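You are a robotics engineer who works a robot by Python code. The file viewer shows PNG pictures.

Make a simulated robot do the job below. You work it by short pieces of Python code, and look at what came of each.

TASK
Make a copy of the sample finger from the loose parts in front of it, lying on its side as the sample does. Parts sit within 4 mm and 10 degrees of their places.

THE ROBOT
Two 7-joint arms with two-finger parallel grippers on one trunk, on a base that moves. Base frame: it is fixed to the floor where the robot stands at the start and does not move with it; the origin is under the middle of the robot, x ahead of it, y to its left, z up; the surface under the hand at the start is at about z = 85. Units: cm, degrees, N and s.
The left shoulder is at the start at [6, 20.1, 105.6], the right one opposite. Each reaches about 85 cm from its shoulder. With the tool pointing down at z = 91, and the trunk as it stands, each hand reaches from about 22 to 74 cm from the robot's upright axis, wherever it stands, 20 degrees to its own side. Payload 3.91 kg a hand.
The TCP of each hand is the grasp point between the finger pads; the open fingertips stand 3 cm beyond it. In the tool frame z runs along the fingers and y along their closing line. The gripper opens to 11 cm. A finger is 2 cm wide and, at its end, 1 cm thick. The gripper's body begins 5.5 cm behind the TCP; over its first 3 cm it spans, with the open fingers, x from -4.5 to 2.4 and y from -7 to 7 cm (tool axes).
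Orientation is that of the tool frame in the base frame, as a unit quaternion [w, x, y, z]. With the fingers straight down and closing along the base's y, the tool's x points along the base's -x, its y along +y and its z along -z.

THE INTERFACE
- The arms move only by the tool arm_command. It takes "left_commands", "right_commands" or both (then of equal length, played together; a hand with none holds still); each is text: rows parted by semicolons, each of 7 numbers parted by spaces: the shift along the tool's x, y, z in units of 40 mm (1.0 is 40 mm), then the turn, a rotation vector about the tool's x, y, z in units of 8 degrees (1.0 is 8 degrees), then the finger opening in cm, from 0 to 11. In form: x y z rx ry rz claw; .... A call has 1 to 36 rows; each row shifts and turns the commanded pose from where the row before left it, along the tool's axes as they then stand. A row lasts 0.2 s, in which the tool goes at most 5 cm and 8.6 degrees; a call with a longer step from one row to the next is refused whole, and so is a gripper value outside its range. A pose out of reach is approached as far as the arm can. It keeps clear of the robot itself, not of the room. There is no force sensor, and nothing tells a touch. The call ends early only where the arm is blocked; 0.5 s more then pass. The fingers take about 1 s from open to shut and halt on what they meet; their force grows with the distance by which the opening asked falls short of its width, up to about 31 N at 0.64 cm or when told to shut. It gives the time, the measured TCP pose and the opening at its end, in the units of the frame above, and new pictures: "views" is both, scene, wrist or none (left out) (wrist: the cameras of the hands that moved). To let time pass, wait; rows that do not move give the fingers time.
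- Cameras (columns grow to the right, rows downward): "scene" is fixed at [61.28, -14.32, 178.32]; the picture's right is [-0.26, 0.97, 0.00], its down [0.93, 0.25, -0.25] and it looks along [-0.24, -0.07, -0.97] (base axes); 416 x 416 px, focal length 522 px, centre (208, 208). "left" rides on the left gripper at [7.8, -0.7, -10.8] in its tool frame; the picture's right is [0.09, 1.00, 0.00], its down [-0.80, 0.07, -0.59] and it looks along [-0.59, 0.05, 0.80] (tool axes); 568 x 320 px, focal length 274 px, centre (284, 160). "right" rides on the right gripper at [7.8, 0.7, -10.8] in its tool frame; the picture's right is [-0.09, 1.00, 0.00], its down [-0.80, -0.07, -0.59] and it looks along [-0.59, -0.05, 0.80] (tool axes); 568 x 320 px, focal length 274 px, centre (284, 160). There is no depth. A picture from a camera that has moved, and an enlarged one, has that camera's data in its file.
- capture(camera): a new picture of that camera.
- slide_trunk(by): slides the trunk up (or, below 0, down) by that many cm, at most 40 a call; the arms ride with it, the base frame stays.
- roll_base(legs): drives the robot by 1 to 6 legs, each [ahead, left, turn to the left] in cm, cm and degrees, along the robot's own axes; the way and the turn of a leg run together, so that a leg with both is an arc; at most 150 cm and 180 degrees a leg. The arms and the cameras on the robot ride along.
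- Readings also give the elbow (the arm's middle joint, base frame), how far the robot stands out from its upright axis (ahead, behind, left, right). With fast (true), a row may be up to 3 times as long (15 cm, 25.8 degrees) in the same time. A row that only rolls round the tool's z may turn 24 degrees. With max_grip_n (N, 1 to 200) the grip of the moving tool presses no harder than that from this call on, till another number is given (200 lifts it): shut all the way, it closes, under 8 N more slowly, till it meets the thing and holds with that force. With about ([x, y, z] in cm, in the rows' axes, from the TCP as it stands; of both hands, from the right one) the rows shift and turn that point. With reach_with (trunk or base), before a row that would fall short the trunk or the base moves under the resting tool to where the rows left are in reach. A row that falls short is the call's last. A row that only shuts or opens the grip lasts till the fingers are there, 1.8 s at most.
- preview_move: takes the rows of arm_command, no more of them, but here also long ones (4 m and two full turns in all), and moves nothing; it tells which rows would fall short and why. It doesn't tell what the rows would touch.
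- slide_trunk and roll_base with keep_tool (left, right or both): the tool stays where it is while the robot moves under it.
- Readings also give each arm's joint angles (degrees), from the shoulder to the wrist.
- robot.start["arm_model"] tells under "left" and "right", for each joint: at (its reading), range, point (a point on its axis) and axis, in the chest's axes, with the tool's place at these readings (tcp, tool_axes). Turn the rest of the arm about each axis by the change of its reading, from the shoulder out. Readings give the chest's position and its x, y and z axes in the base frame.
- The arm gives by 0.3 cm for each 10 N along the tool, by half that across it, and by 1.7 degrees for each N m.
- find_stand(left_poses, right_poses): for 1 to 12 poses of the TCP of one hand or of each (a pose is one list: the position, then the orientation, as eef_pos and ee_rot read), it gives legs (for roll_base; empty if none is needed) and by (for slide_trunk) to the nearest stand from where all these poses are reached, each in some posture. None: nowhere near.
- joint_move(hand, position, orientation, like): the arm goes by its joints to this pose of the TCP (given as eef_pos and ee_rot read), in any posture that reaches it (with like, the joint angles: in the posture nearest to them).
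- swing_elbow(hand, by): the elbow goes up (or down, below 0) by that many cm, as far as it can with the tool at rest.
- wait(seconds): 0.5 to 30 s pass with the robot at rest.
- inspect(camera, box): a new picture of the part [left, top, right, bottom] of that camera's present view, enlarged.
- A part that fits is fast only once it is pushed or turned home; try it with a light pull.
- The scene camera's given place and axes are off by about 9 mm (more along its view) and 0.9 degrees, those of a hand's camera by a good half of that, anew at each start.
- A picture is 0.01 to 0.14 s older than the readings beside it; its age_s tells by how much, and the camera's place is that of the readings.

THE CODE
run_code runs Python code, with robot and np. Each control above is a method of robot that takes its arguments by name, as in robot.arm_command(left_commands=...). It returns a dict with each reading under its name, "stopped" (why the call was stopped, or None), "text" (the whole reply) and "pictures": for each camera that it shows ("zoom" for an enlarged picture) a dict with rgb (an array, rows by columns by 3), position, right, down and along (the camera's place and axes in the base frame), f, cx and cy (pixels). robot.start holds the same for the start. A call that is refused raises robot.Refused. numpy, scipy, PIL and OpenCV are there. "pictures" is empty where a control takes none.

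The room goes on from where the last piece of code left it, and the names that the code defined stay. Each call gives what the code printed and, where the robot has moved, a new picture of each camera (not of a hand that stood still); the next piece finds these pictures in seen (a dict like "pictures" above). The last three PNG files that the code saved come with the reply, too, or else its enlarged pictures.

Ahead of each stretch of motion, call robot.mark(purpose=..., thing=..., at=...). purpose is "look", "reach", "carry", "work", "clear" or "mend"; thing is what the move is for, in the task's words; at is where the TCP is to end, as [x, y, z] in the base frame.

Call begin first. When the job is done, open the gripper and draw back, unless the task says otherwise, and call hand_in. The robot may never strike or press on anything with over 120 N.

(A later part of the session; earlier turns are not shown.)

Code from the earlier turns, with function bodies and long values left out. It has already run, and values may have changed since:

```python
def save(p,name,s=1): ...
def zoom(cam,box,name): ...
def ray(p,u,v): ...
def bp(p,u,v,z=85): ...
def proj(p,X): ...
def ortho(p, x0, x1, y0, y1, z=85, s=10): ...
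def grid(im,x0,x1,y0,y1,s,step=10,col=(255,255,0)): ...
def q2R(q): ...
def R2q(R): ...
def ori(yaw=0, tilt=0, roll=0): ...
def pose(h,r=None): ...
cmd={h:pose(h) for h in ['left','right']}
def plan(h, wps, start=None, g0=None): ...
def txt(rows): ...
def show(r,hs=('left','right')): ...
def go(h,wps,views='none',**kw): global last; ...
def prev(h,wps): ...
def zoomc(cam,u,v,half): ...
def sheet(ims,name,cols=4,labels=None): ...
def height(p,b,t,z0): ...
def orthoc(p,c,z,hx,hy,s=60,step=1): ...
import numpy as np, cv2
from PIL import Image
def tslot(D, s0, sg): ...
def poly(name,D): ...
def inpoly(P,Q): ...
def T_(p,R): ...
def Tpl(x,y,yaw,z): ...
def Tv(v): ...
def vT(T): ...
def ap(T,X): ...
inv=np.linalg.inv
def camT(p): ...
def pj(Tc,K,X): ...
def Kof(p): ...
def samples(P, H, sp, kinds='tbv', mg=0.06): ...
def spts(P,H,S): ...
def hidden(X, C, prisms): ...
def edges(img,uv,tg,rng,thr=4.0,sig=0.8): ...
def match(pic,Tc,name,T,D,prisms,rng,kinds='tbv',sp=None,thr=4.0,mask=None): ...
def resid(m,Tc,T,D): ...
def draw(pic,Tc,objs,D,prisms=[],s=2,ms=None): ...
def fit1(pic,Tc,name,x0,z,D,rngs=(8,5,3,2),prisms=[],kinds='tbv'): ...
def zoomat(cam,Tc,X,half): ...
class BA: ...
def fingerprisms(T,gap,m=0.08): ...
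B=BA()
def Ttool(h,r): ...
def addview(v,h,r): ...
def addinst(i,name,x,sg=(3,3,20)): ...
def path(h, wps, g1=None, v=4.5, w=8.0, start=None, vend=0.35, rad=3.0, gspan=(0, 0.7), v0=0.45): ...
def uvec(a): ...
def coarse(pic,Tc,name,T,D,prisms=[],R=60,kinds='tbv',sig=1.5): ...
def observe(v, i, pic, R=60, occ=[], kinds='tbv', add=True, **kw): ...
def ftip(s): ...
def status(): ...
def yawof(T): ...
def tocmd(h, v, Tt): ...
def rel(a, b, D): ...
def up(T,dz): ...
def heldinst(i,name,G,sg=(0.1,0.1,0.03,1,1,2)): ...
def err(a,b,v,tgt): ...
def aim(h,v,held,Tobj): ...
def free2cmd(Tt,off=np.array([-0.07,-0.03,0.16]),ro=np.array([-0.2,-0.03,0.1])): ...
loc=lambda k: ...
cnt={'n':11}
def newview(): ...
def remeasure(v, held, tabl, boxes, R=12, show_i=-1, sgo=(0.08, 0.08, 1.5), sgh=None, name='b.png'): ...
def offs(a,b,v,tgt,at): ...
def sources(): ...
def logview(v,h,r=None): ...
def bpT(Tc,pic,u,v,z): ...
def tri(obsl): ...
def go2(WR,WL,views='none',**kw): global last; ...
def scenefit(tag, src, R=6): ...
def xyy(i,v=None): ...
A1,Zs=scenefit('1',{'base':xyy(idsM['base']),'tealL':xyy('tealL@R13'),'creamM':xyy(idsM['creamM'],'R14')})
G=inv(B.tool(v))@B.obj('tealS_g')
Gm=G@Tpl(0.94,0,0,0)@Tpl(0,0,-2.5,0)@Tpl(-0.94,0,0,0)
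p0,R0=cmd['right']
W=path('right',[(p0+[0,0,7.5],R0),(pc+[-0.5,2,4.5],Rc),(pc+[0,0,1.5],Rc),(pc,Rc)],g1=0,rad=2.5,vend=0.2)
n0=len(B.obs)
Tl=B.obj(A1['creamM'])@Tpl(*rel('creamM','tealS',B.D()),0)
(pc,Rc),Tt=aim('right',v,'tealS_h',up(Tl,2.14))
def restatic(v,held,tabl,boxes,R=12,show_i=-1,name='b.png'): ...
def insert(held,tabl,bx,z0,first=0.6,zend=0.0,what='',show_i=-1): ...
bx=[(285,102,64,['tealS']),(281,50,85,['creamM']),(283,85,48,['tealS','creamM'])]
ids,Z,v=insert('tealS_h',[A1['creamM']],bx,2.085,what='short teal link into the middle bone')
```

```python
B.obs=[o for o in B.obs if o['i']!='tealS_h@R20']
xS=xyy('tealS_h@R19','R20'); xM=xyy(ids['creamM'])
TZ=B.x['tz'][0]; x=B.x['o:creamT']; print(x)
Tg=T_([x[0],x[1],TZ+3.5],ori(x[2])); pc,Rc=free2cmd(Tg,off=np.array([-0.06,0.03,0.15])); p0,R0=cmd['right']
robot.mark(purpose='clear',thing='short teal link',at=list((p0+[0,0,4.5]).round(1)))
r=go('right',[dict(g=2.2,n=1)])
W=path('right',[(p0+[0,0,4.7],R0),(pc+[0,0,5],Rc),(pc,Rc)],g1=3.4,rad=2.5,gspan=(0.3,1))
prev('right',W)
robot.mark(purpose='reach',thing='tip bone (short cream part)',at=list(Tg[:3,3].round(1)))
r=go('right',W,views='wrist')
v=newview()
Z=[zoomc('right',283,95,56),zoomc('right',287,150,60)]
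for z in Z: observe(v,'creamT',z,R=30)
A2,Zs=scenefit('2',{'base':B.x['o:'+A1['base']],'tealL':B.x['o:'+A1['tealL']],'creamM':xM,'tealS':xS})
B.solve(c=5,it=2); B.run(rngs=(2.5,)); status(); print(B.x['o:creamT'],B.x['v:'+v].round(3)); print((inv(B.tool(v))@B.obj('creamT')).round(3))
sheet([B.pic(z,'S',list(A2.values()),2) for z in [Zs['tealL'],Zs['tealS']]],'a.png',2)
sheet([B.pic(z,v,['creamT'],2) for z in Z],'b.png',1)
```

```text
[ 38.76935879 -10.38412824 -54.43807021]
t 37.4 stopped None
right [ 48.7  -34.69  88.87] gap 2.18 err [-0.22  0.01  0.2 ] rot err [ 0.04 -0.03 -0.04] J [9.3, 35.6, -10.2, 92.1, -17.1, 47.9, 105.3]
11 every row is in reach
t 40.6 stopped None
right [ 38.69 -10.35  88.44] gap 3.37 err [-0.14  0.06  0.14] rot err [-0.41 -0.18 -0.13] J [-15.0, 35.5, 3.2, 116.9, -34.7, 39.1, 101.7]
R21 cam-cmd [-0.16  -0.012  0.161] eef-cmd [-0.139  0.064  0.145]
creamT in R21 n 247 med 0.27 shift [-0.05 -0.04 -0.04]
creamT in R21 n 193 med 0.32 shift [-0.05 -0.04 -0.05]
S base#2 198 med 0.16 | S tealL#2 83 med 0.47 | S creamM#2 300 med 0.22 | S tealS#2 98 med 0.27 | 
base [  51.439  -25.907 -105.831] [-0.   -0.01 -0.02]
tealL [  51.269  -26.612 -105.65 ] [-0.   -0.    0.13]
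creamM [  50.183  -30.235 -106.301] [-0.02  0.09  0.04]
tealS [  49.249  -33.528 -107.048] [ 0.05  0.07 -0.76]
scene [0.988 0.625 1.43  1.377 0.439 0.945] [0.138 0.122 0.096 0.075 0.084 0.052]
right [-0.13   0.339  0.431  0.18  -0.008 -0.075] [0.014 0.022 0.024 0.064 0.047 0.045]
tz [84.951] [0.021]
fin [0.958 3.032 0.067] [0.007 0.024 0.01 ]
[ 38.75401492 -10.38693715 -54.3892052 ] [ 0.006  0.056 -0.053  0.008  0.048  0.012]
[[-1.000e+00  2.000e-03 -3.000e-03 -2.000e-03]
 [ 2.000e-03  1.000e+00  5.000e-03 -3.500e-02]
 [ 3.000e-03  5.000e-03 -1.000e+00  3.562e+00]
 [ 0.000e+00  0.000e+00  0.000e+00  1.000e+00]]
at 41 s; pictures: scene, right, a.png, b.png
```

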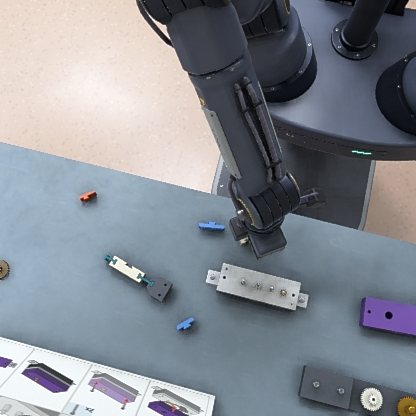

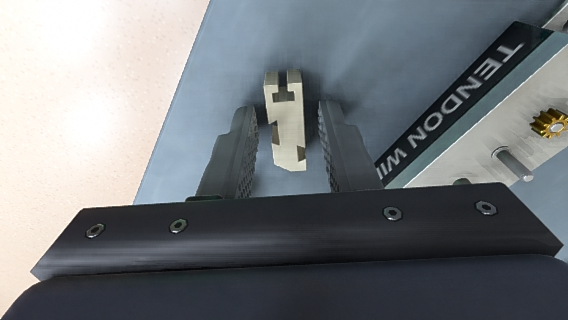

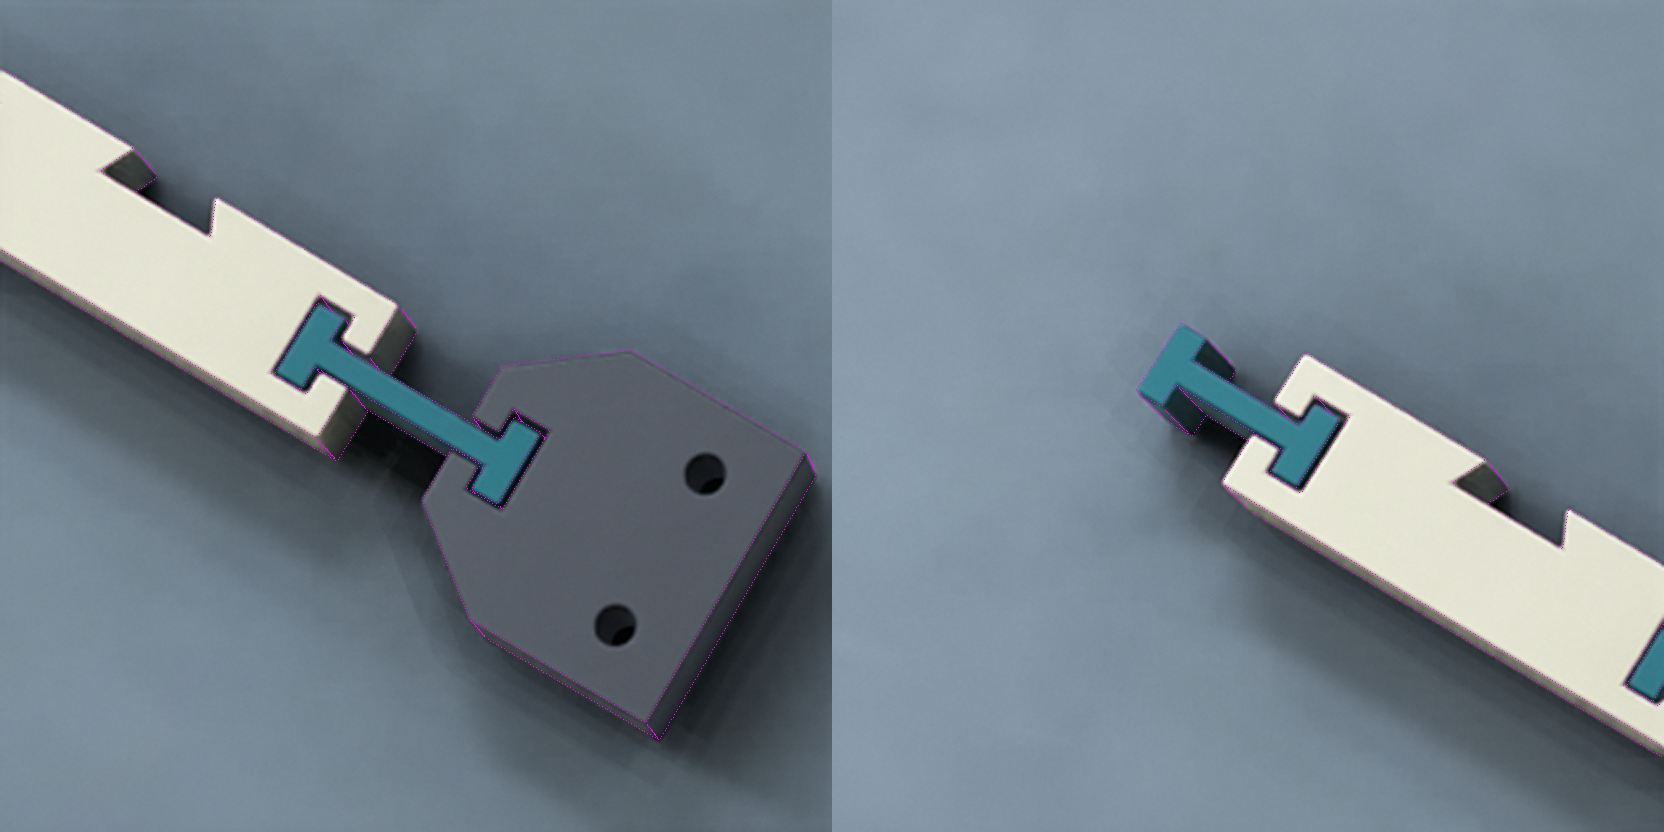

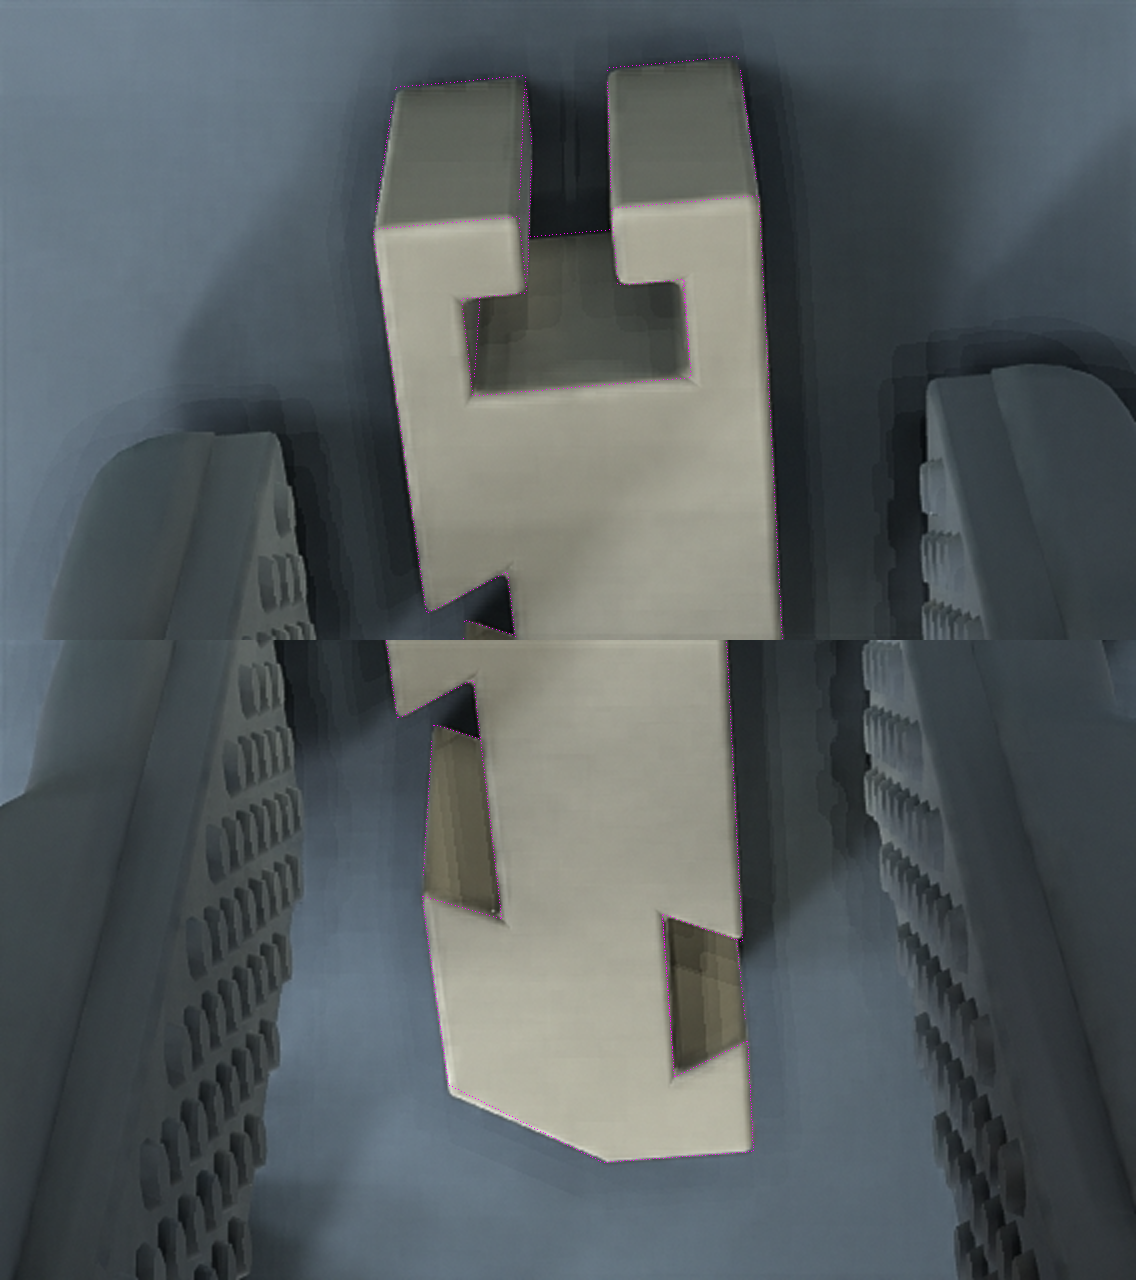

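```python
r=go('right',[dict(g=0,n=1)],views='wrist',max_grip_n=15)
v=newview()
addinst('creamT_g','creamT',B.x['o:creamT'])
Z=[zoomc('right',283,95,56),zoomc('right',287,150,60)]
for z in Z: observe(v,'creamT_g',z,R=20)
B.solve(B.obs[-2:],loc,c=5,it=2); B.run(B.obs[-2:],rngs=(2.5,2),free=loc); B.report(B.obs[-2:])
G=inv(B.tool(v))@B.obj('creamT_g'); print(G.round(3))
assert 1.6<r['right_finger_gap']<1.9
Tl=B.obj(A2['tealS'])@Tpl(*rel('tealS','creamT',B.D()),0)@Tpl(-1.98,0,0,0)@Tpl(0,0,0.6,0)@Tpl(1.98,0,0,0)
Tt=up(Tl,2.35)@inv(G); pc,Rc=free2cmd(Tt,off=np.array([-0.09,0.02,0.17]),ro=np.array([-0.15,-0.15,0.15])); p0,R0=cmd['right']
W=path('right',[(p0+[0,0,4.5],R0),(pc+[0,0,2.2],Rc),(pc,Rc)],g1=0,rad=2.5,vend=0.2)
robot.mark(purpose='carry',thing='tip bone (short cream part)',at=list((Tt[:3,3]-[0,0,2.35]).round(1)))
r=go('right',W,views='wrist')
v=newview()
heldinst('creamT_h','creamT',G,sg=(0.05,0.05,0.03,0.5,0.7,1))
bx=[(283,95,56,['creamT']),(287,150,60,['creamT']),(280,42,74,['creamM']),(281,66,48,['creamM','tealS','creamT'])]
Z=restatic(v,'creamT_h',[A2['creamM'],A2['tealS']],bx,R=20)
d=offs(A2['tealS'],'creamT_h',v,rel('tealS','creamT',B.D()),np.array([-1.98,0,0]))
```

```text
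t 42.0 stopped None
right [ 38.65 -10.36  88.44] gap 1.79 err [-0.18  0.05  0.14] rot err [-0.3   0.02 -0.08] J [-15.0, 35.5, 3.3, 116.8, -34.6, 39.4, 101.6]
R22 cam-cmd [-0.113  0.166  0.131] eef-cmd [-0.179  0.054  0.145]
creamT_g in R22 n 226 med 0.50 shift [ 0.01  0.07 -0.07]
creamT_g in R22 n 113 med 0.42 shift [ 0.01  0.06 -0.08]
R22 creamT_g 225 med 0.47 | R22 creamT_g 102 med 0.52 | 
[[-1.000e+00 -1.000e-03 -0.000e+00 -1.700e-02]
 [-1.000e-03  1.000e+00  3.000e-03  3.000e-03]
 [ 0.000e+00  3.000e-03 -1.000e+00  3.548e+00]
 [ 0.000e+00  0.000e+00  0.000e+00  1.000e+00]]
t 45.2 stopped None
right [ 48.38 -36.32  90.83] gap 1.77 err [-0.11  0.    0.15] rot err [ 0.05 -0.19  0.2 ] J [11.2, 32.8, -8.8, 91.5, -18.4, 50.7, 99.1]
R23 cam-cmd [-0.167  0.035  0.14 ] eef-cmd [-0.109  0.004  0.151]
creamT_h in R23 n 227 med 0.41 shift [ 0.01 -0.01  0.02]
creamT_h in R23 n 117 med 0.44 shift [-0.  0.  0.]
creamM#2 in R23 n 158 med 0.13 shift [-0.02  0.    0.03]
creamM#2 in R23 n 93 med 0.28 shift [-0.01  0.01  0.04]
tealS#2 in R23 n 121 med 0.50 shift [-0.03 -0.02 -0.1 ]
creamT_h in R23 n 134 med 0.50 shift [ 0.01 -0.01  0.01]
R23 creamT_h 223 med 0.35 | R23 creamT_h 106 med 0.44 | R23 creamM#2 166 med 0.13 | R23 creamM#2 101 med 0.27 | R23 tealS#2 110 med 0.71 | R23 creamT_h 134 med 0.35 | 
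R23 [ 0.005  0.018  0.016  0.009 -0.009 -0.004] [ 0.017 -0.005 -0.006 -0.224 -0.443  0.003]
offset s,t,z [0.003 0.026 2.312] rot [ 0.03 -0.3   0.58]
at the joint [0.003 0.006 2.301]
at 45 s; pictures: scene, right, b.png
```

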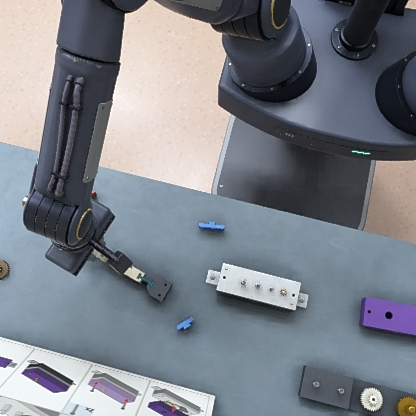

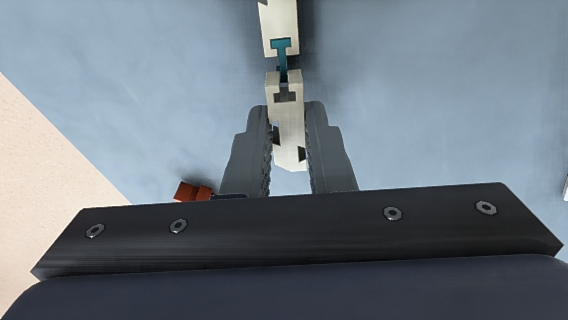

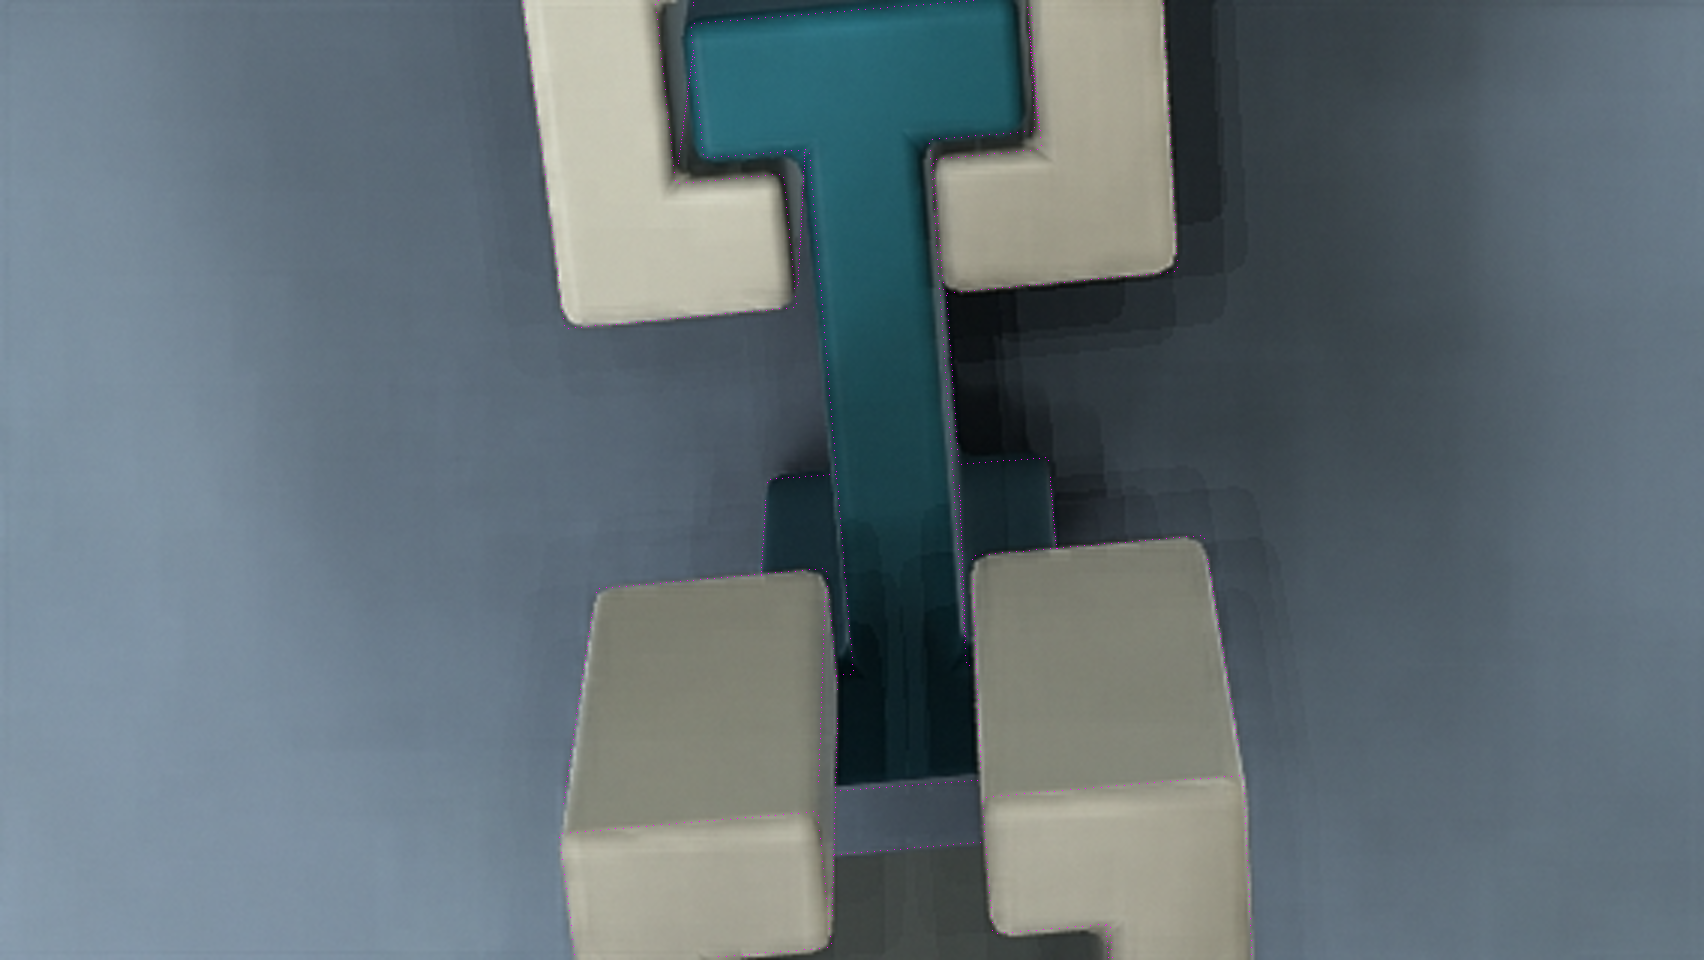

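```python
def remeasure(v,held,tabl,boxes,R=12,show_i=-1,sgo=(0.06,0.06,1.0),sgh=None,name='b.png'):
    n0=len(B.obs); ids={}
    for i in tabl:
        nm=B.inst[i]['name']; j=nm+'@'+v; addinst(j,nm,B.x['o:'+i],sgo); ids[nm]=j
    nm=B.inst[held]['name']; j=nm+'_h@'+v; heldinst(j,nm,inv(B.tool(v))@B.obj(held,v),sgh); held=j; ids[nm]=held
    Z=[]
    for (u,w,hf,names) in boxes:
        z=zoomc('right',u,w,hf); Z.append(z)
        for nm in names: B.obs.append(dict(v=v,i=ids[nm],pic=z,occ=[j for j in ids.values() if j!=ids[nm]]))
    O=B.obs[n0:]; Ot=[o for o in O if o['i']==ids[B.inst[tabl[0]]['name']]]
    # the first resting part places the view, then everything is refined
    o=Ot[0]; sh=coarse(o['pic'],B.cam(v),B.inst[o['i']]['name'],B.obj(o['i']),B.D(),B.prisms(o),R+6)
    B.x['v:'+v][:3]-=B.tool(v)[:3,:3].T@sh
    B.run(Ot,rngs=(5,3),free=lambda k:k in('v:'+v,'o:'+Ot[0]['i']))
    B.run(O,rngs=(4,3,2,2),free=loc); B.report(O)
    print(v,B.x['v:'+v].round(3),{nm:(B.x['o:'+j]-B.x0['o:'+j]).round(3).tolist() for nm,j in ids.items()})
    Image.fromarray(B.pic(Z[show_i],v,list(ids.values()),3)).save(name)
    return ids,Z
bx=[(280,45,78,['creamM']),(283,95,56,['creamT']),(287,150,60,['creamT']),(281,78,54,['creamM','tealS','creamT'])]
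ids,Z,v=insert('creamT_h',[A2['creamM'],A2['tealS']],bx,2.31,first=0.75,what='tip bone onto the short link')
d=offs(ids['tealS'],ids['creamT'],v,rel('tealS','creamT',B.D()),np.array([-1.98,0,0]))
```

```text
t 46.1 stopped None
right [ 48.3  -36.28  90.12] gap 1.77 err [-0.19  0.04  0.19] rot err [ 0.05 -0.19  0.2 ] J [11.4, 33.6, -8.9, 91.7, -18.4, 49.7, 99.2]
R24 cam-cmd [-0.029 -0.014  0.198] eef-cmd [-0.189  0.044  0.191]
R24 creamM@R24 162 med 0.13 | R24 creamT_h@R24 218 med 0.37 | R24 creamT_h@R24 106 med 0.46 | R24 creamM@R24 72 med 0.21 | R24 tealS@R24 92 med 0.43 | R24 creamT_h@R24 197 med 0.38 | 
R24 [ 0.015 -0.023 -0.009  0.025  0.008 -0.006] {'creamM': [0.02, -0.026, -0.042], 'tealS': [0.006, -0.004, 0.023], 'creamT': [-0.003, -0.001, 0.004, -0.018, 0.021, -0.015]}
shift in hand [-0.003 -0.001  0.004 -0.018  0.021 -0.015]
t 47.4 stopped None
right [ 48.36 -36.2   88.58] gap 1.77 err [-0.13  0.12  0.21] rot err [ 0.05 -0.19  0.2 ] J [11.8, 35.3, -9.2, 92.1, -18.5, 47.5, 99.2]
R25 cam-cmd [-0.066  0.049  0.125] eef-cmd [-0.129  0.124  0.211]
R25 creamM@R25 180 med 0.17 | R25 creamT_h@R25 195 med 0.42 | R25 creamT_h@R25 104 med 0.26 | R25 creamM@R25 109 med 0.22 | R25 tealS@R25 127 med 0.65 | R25 creamT_h@R25 173 med 0.46 | 
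R25 [-0.023 -0.005 -0.035  0.039  0.011 -0.003] {'creamM': [0.024, 0.028, -0.054], 'tealS': [-0.008, 0.002, -0.045], 'creamT': [-0.049, -0.006, 0.044, -0.223, 0.646, -0.023]}
offset s,t,z [-0.066  0.032  0.101] rot [-0.37  0.42  0.57]
at the joint [-0.066  0.012  0.116]
at 47 s; pictures: scene, right, a.png, b.png
```

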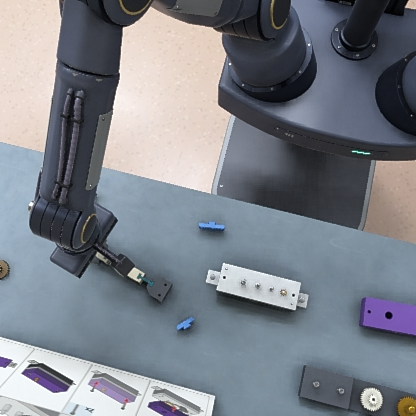

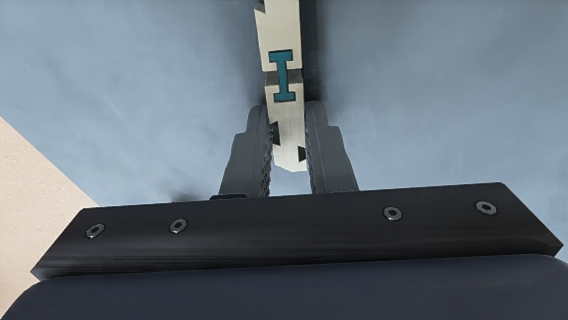

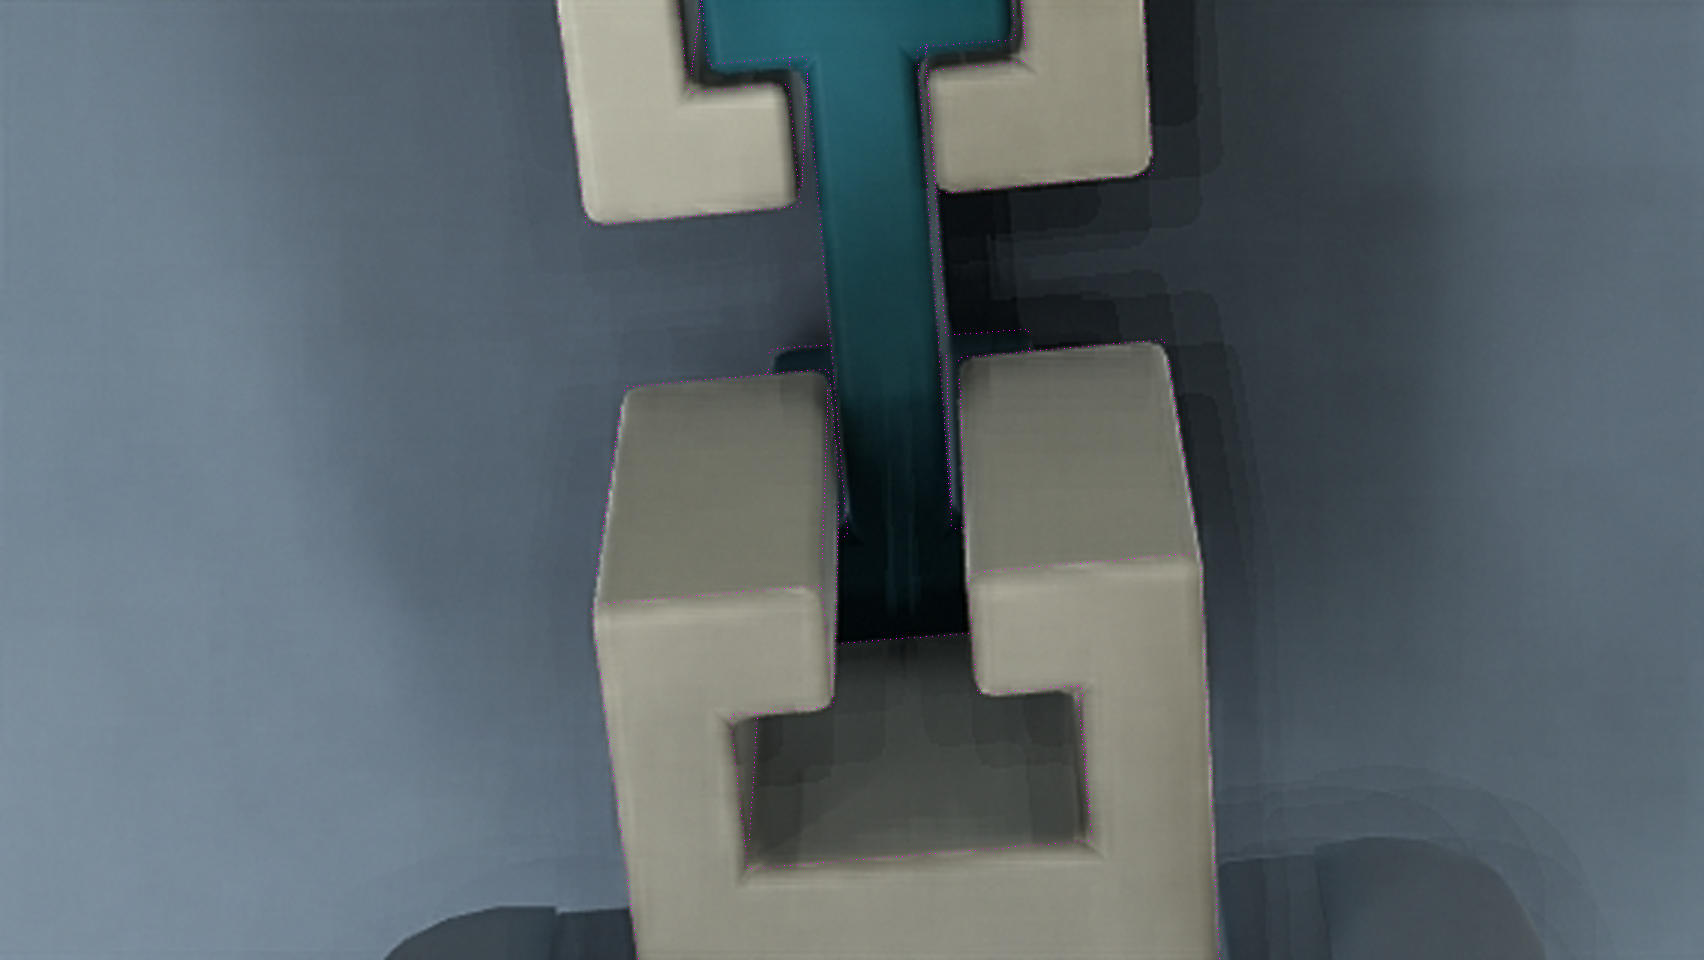

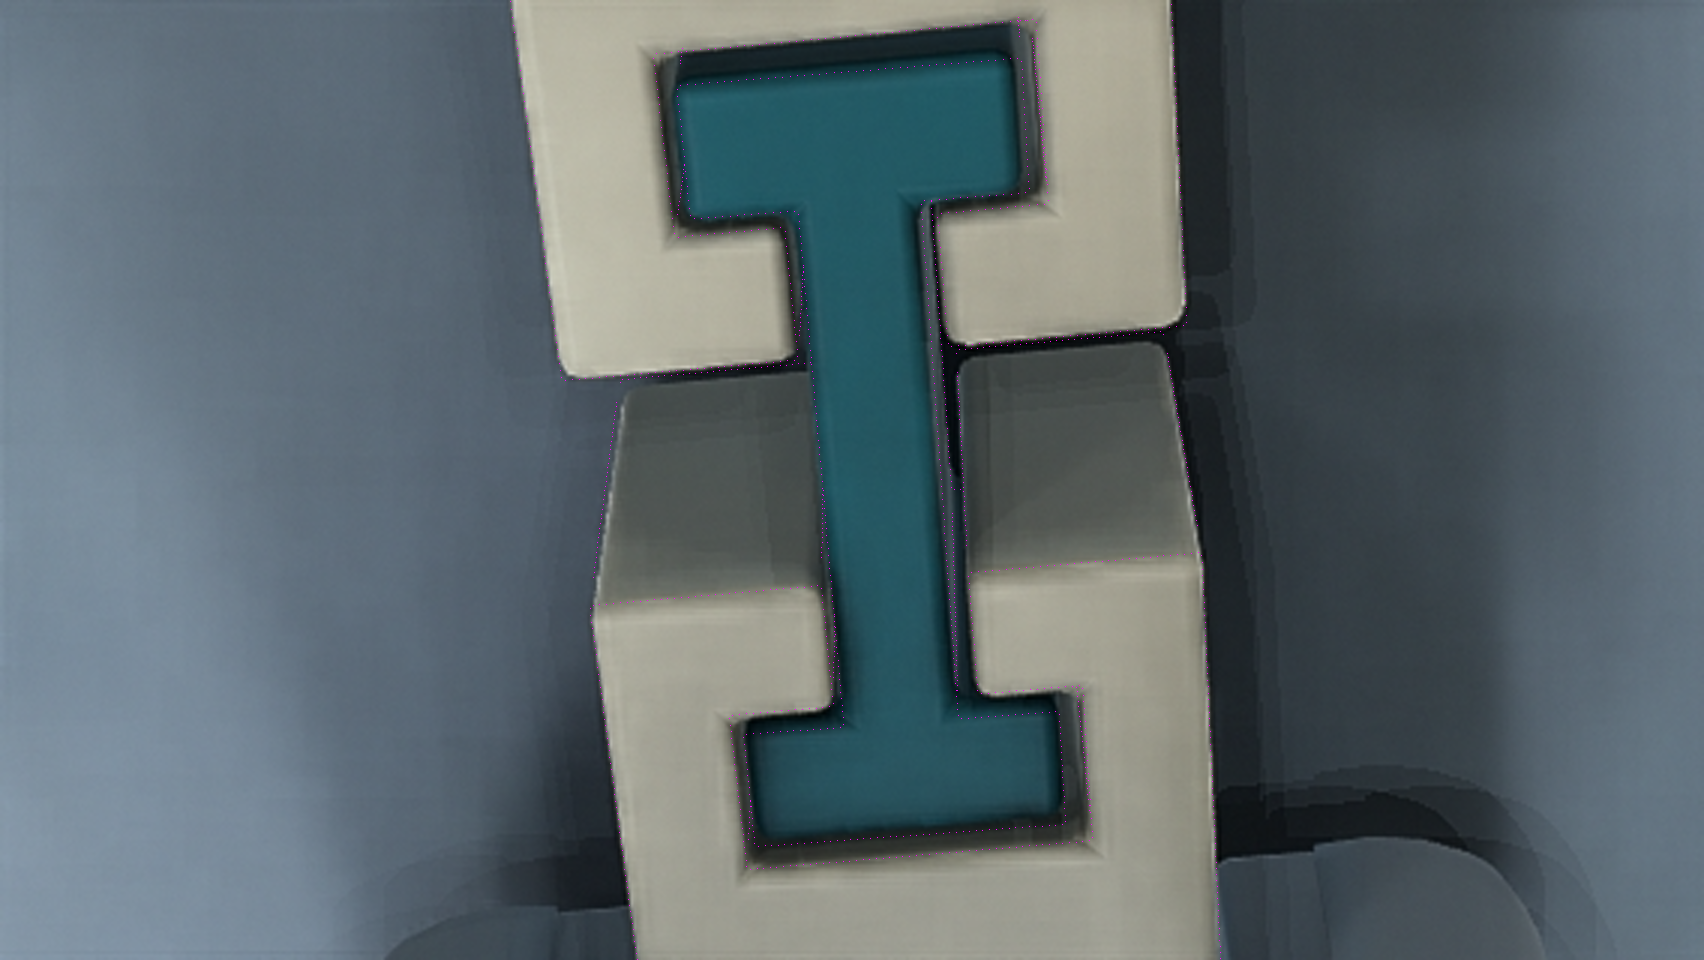

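```python
B.obs=[o for o in B.obs if o['i']!='creamT_h@R25']
xT=xyy('creamT_h@R24','R25'); idsT=ids
TZ=B.x['tz'][0]; x=B.x['o:orange']; print(x); D=B.D()
c=ap(B.obj('orange'),[0,(D['Nt']-D['qd'])/2,0])
Tg=T_([c[0],c[1],TZ+4.33],ori(x[2]-180)); pc,Rc=free2cmd(Tg,off=np.array([-0.09,0.0,0.17])); p0,R0=cmd['right']
robot.mark(purpose='clear',thing='tip bone',at=list((p0+[0,0,4]).round(1)))
r=go('right',[dict(g=3.0,n=1)])
W=path('right',[(p0+[0,0,4.2],R0),(pc+[0,0,3.2],Rc),(pc,Rc)],g1=2.0,rad=2.0,gspan=(0.4,1))
prev('right',W)
robot.mark(purpose='reach',thing='orange nail',at=list(Tg[:3,3].round(1)))
r=go('right',W,views='wrist')
v=newview()
Z=[zoomc('right',285,105,64)]
for z in Z: observe(v,'orange',z,R=30)
A3,Zs=scenefit('3',{'base':B.x['o:'+A2['base']],'tealL':B.x['o:'+A2['tealL']],'creamM':B.x['o:'+A2['creamM']],'tealS':B.x['o:'+A2['tealS']],'creamT':xT})
sheet([B.pic(z,'S',list(A3.values()),2) for z in [Zs['tealL'],Zs['creamT']]],'a.png',2)
```

```text
[ 39.36184359 -41.26302889 129.80821078]
t 48.1 stopped None
right [ 48.39 -36.24  88.59] gap 3.0 err [-0.1   0.08  0.22] rot err [-0.02 -0.1   0.2 ] J [11.9, 35.4, -9.2, 91.9, -18.4, 47.6, 99.2]
11 every row is in reach
t 50.7 stopped None
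right [ 39.26 -41.1   89.26] gap 1.95 err [-0.21  0.14  0.15] rot err [ 0.11 -0.18 -0.02] J [27.7, 23.8, -1.6, 105.4, -24.2, 43.5, 37.8]
R26 cam-cmd [-0.064  0.182  0.22 ] eef-cmd [-0.214  0.144  0.149]
orange in R26 n 245 med 0.79 shift [0.03 0.09 0.12]
S base#3 198 med 0.17 | S tealL#3 85 med 0.53 | S creamM#3 295 med 0.25 | S tealS#3 60 med 0.51 | S creamT#3 279 med 0.31 | 
base [  51.428  -25.907 -105.842] [-0.   -0.   -0.02]
tealL [  51.261  -26.611 -105.69 ] [ 0.    0.   -0.01]
creamM [  50.181  -30.219 -106.358] [ 0.01  0.02 -0.07]
tealS [  49.222  -33.57  -106.239] [-0.02 -0.04  0.77]
creamT [  48.414  -36.294 -106.206] [-0.01  0.02  0.23]
at 51 s; pictures: scene, right, a.png
```

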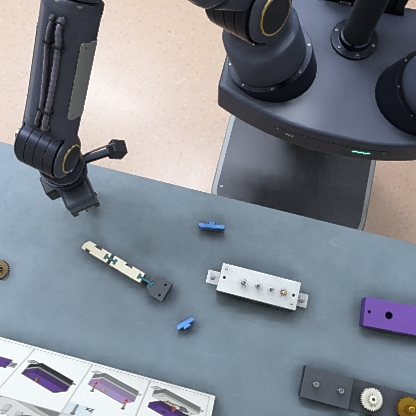

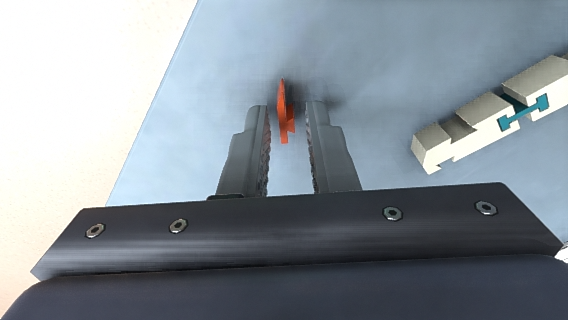

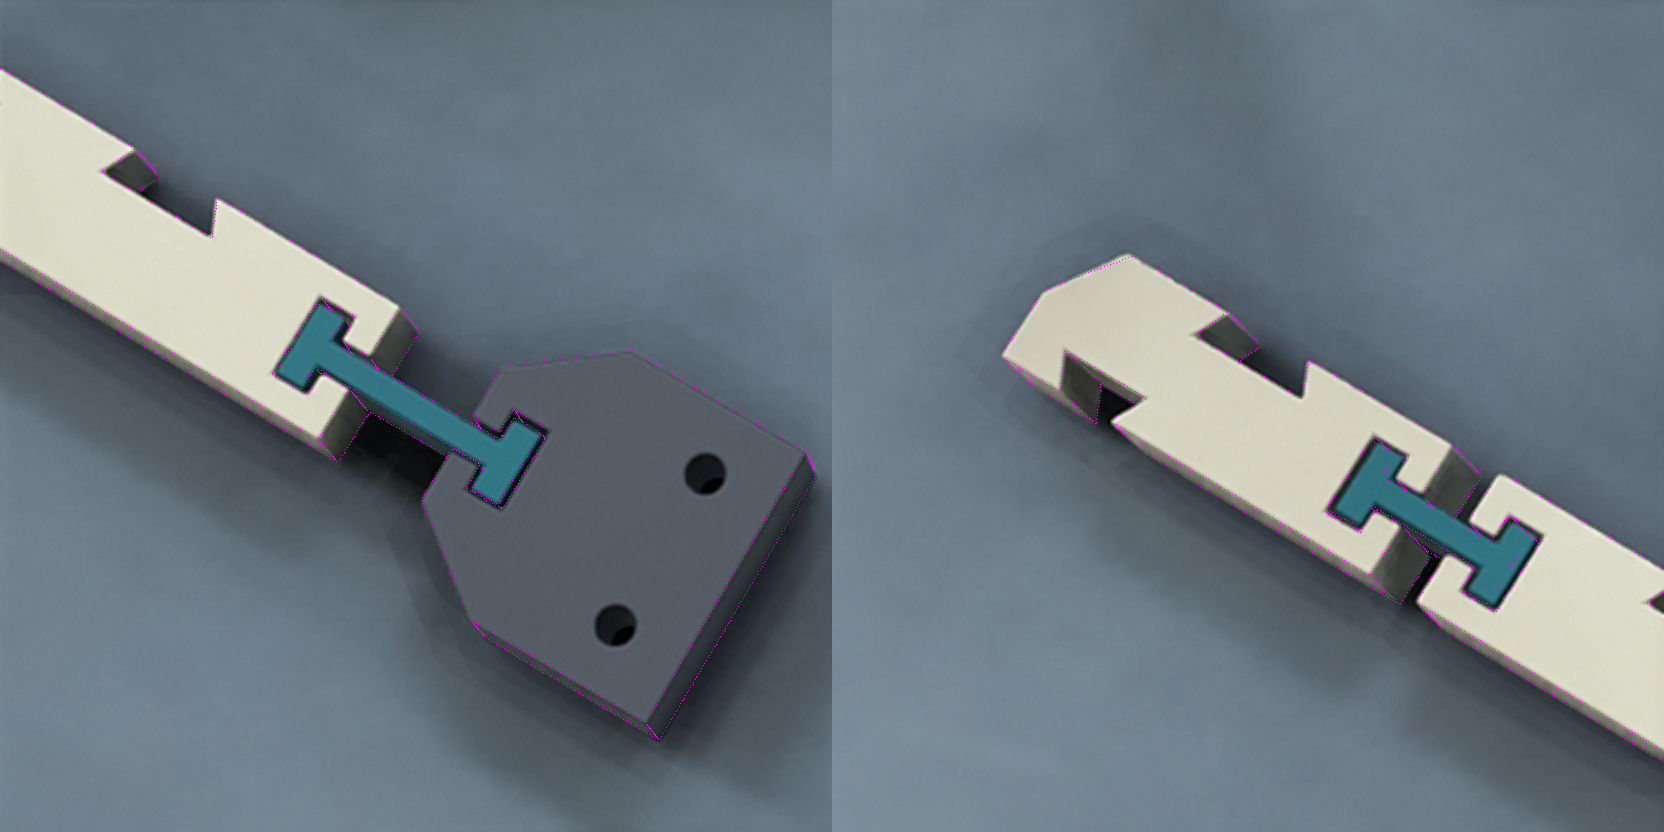

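```python
zt=zoomc('right',468,130,70); observe(v,A3['creamT'],zt,R=20,occ=[A3['tealS'],A3['creamM']])
B.solve(c=5,it=2); B.run(rngs=(3,2)); status(); B.report([o for o in B.obs if o['v']==v]); print(B.x['o:orange'],B.x['v:'+v].round(3))
D=B.D(); G=inv(B.tool(v))@B.obj('orange'); print(G.round(3)); print('grip centre in tool',ap(G,[0,(D['Nt']-D['qd'])/2,2]))
print({k:float(round(v_,3)) for k,v_ in B.D().items()})
Image.fromarray(B.pic(Z[0],v,['orange'],3)).save('b.png')
```

```text
creamT#3 in R26 n 335 med 0.35 shift [ 0.06  0.   -0.  ]
scene [0.941 0.561 1.472 1.331 0.466 0.937] [0.125 0.106 0.088 0.065 0.076 0.048]
right [-0.119  0.333  0.449  0.19  -0.042 -0.106] [0.013 0.02  0.021 0.057 0.043 0.042]
tz [84.943] [0.018]
fin [0.957 3.044 0.065] [0.007 0.022 0.009]
R26 orange 241 med 0.32 | R26 creamT#3 347 med 0.31 | 
[ 39.37504115 -41.24424195 129.84274247] [ 0.029 -0.055 -0.026  0.056  0.058 -0.054]
[[ 1.000e+00 -1.000e-03  4.000e-03 -1.260e-01]
 [-1.000e-03 -1.000e+00  8.000e-03 -8.800e-02]
 [ 4.000e-03 -8.000e-03 -1.000e+00  4.389e+00]
 [ 0.000e+00  0.000e+00  0.000e+00  1.000e+00]]
grip centre in tool [-0.11801203 -0.04969145  2.38944319]
{'H': 1.95, 'wn': 0.215, 'lp': 0.375, 'ws': 0.526, 'dp': 0.868, 'hw': 0.475, 'ht': 0.365, 'wb': 0.172, 'LL': 3.039, 'LS': 2.253, 'bw': 0.895, 'LM': 6.178, 'LT': 5.187, 'dm': 0.558, 'db': 0.771, 'dd': 0.433, 'BL': 3.563, 'BW': 1.789, 'Bc': 1.198, 'Bf': 0.891, 'Tp': 2.595, 'Tn': 3.997, 'nm': 0.354, 'nb': 0.576, 'nd': 0.442, 'Tc1': 0.604, 'Tc2': 0.899, 'PL': 4.595, 'PS': 3.183, 'pt': 0.621, 'pc': 0.194, 'pm': 0.462, 'pb': 0.676, 'pd': 0.43, 'N0': 1.098, 'N1': 1.238, 'N2': 1.988, 'Nt': 0.391, 'Ne': 0.099, 'qm': 0.283, 'qb': 0.493, 'qd': 0.433}
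at 51 s; pictures: b.png
```

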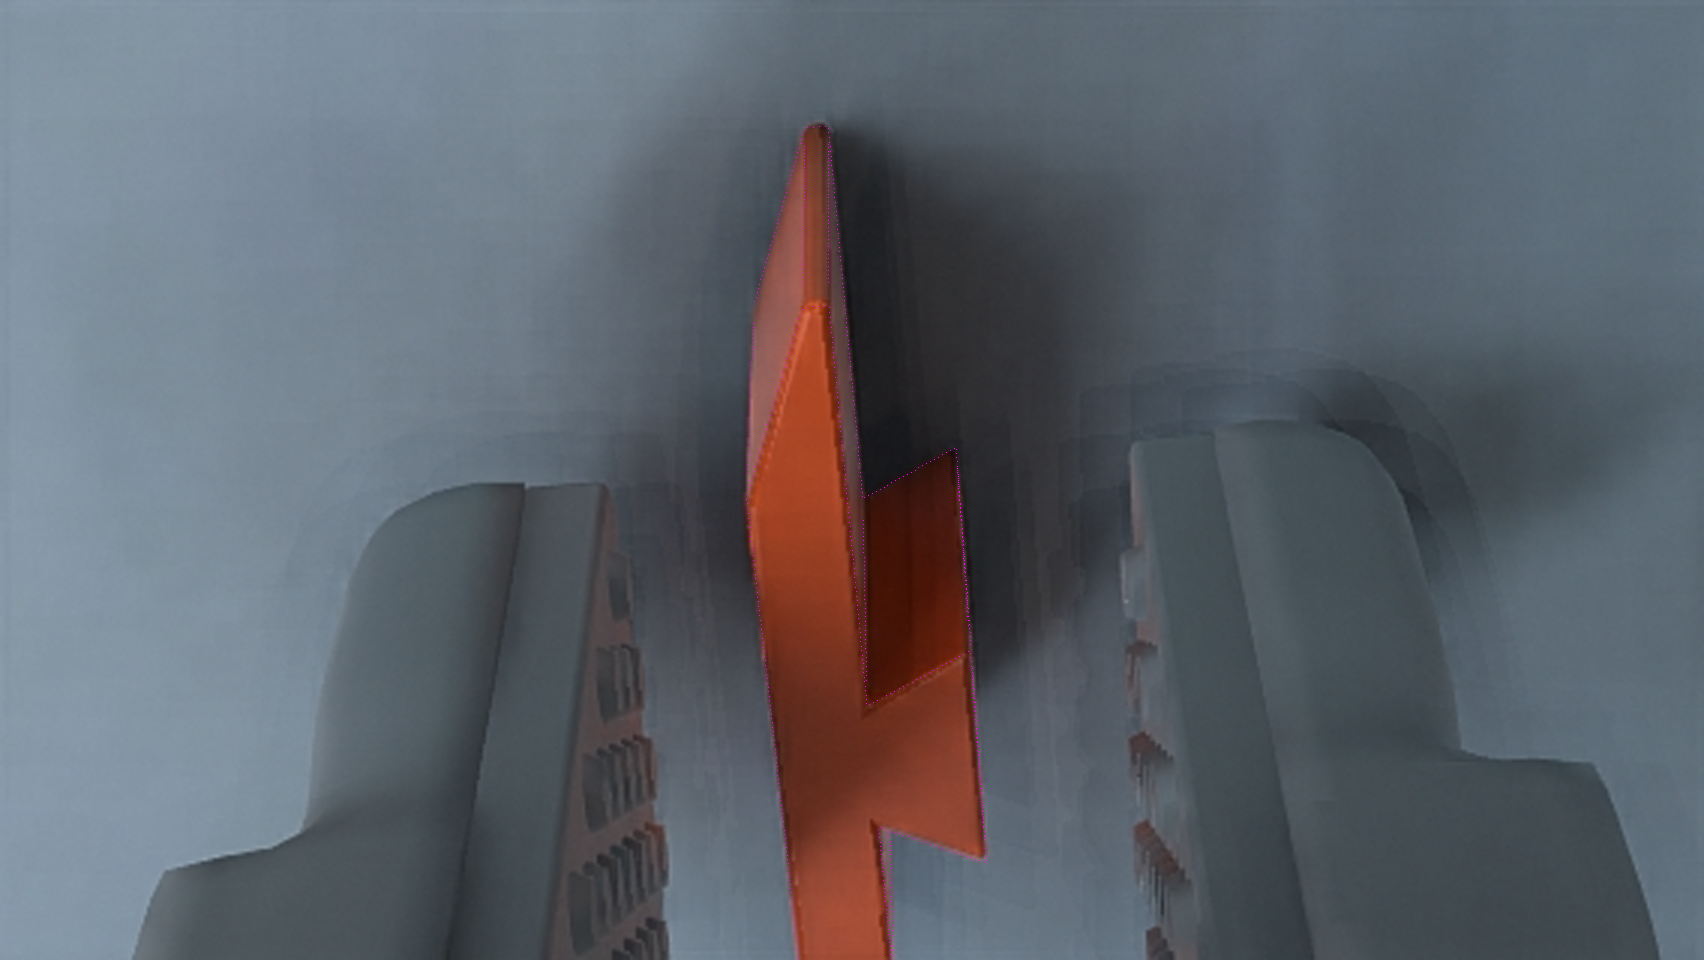

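```python
G0=G.copy()
r=go('right',[dict(g=0,n=1)],views='wrist',max_grip_n=7)
v=newview()
Z=[zoomc('right',285,110,64)]
heldinst('orange_g','orange',G0,sg=(0.08,0.1,0.05,3,1.5,3))
o=observe(v,'orange_g',Z[0],R=15); B.solve([o],lambda k:k=='o:orange_g',c=3); B.run([o],rngs=(4,3,2),free=lambda k:k=='o:orange_g'); B.report([o])
print(B.x['o:orange_g'].round(3),B.sd('o:orange_g').round(3))
G=inv(B.tool(v))@B.obj('orange_g',v); print(G.round(3))
Image.fromarray(B.pic(Z[0],v,['orange_g'],3)).save('b.png')
```

```text
t 52.1 stopped None
right [ 39.37 -41.17  89.3 ] gap 0.77 err [-0.1   0.07  0.19] rot err [-0.25 -0.13 -0.02] J [27.4, 23.7, -1.8, 105.3, -24.6, 43.6, 38.2]
R27 cam-cmd [-0.147  0.09   0.288] eef-cmd [-0.104  0.074  0.189]
orange_g in R27 n 155 med 0.73 shift [ 0.05  0.05 -0.07]
R27 orange_g 150 med 0.72 | 
[ 0.021 -0.056 -0.008  0.404  0.891 -1.78 ] [0.025 0.008 0.043 0.257 0.536 0.193]
[[ 0.999  0.03   0.02  -0.105]
 [ 0.029 -0.999  0.016 -0.032]
 [ 0.02  -0.015 -1.     4.397]
 [ 0.     0.     0.     1.   ]]
at 52 s; pictures: scene, right, b.png
```

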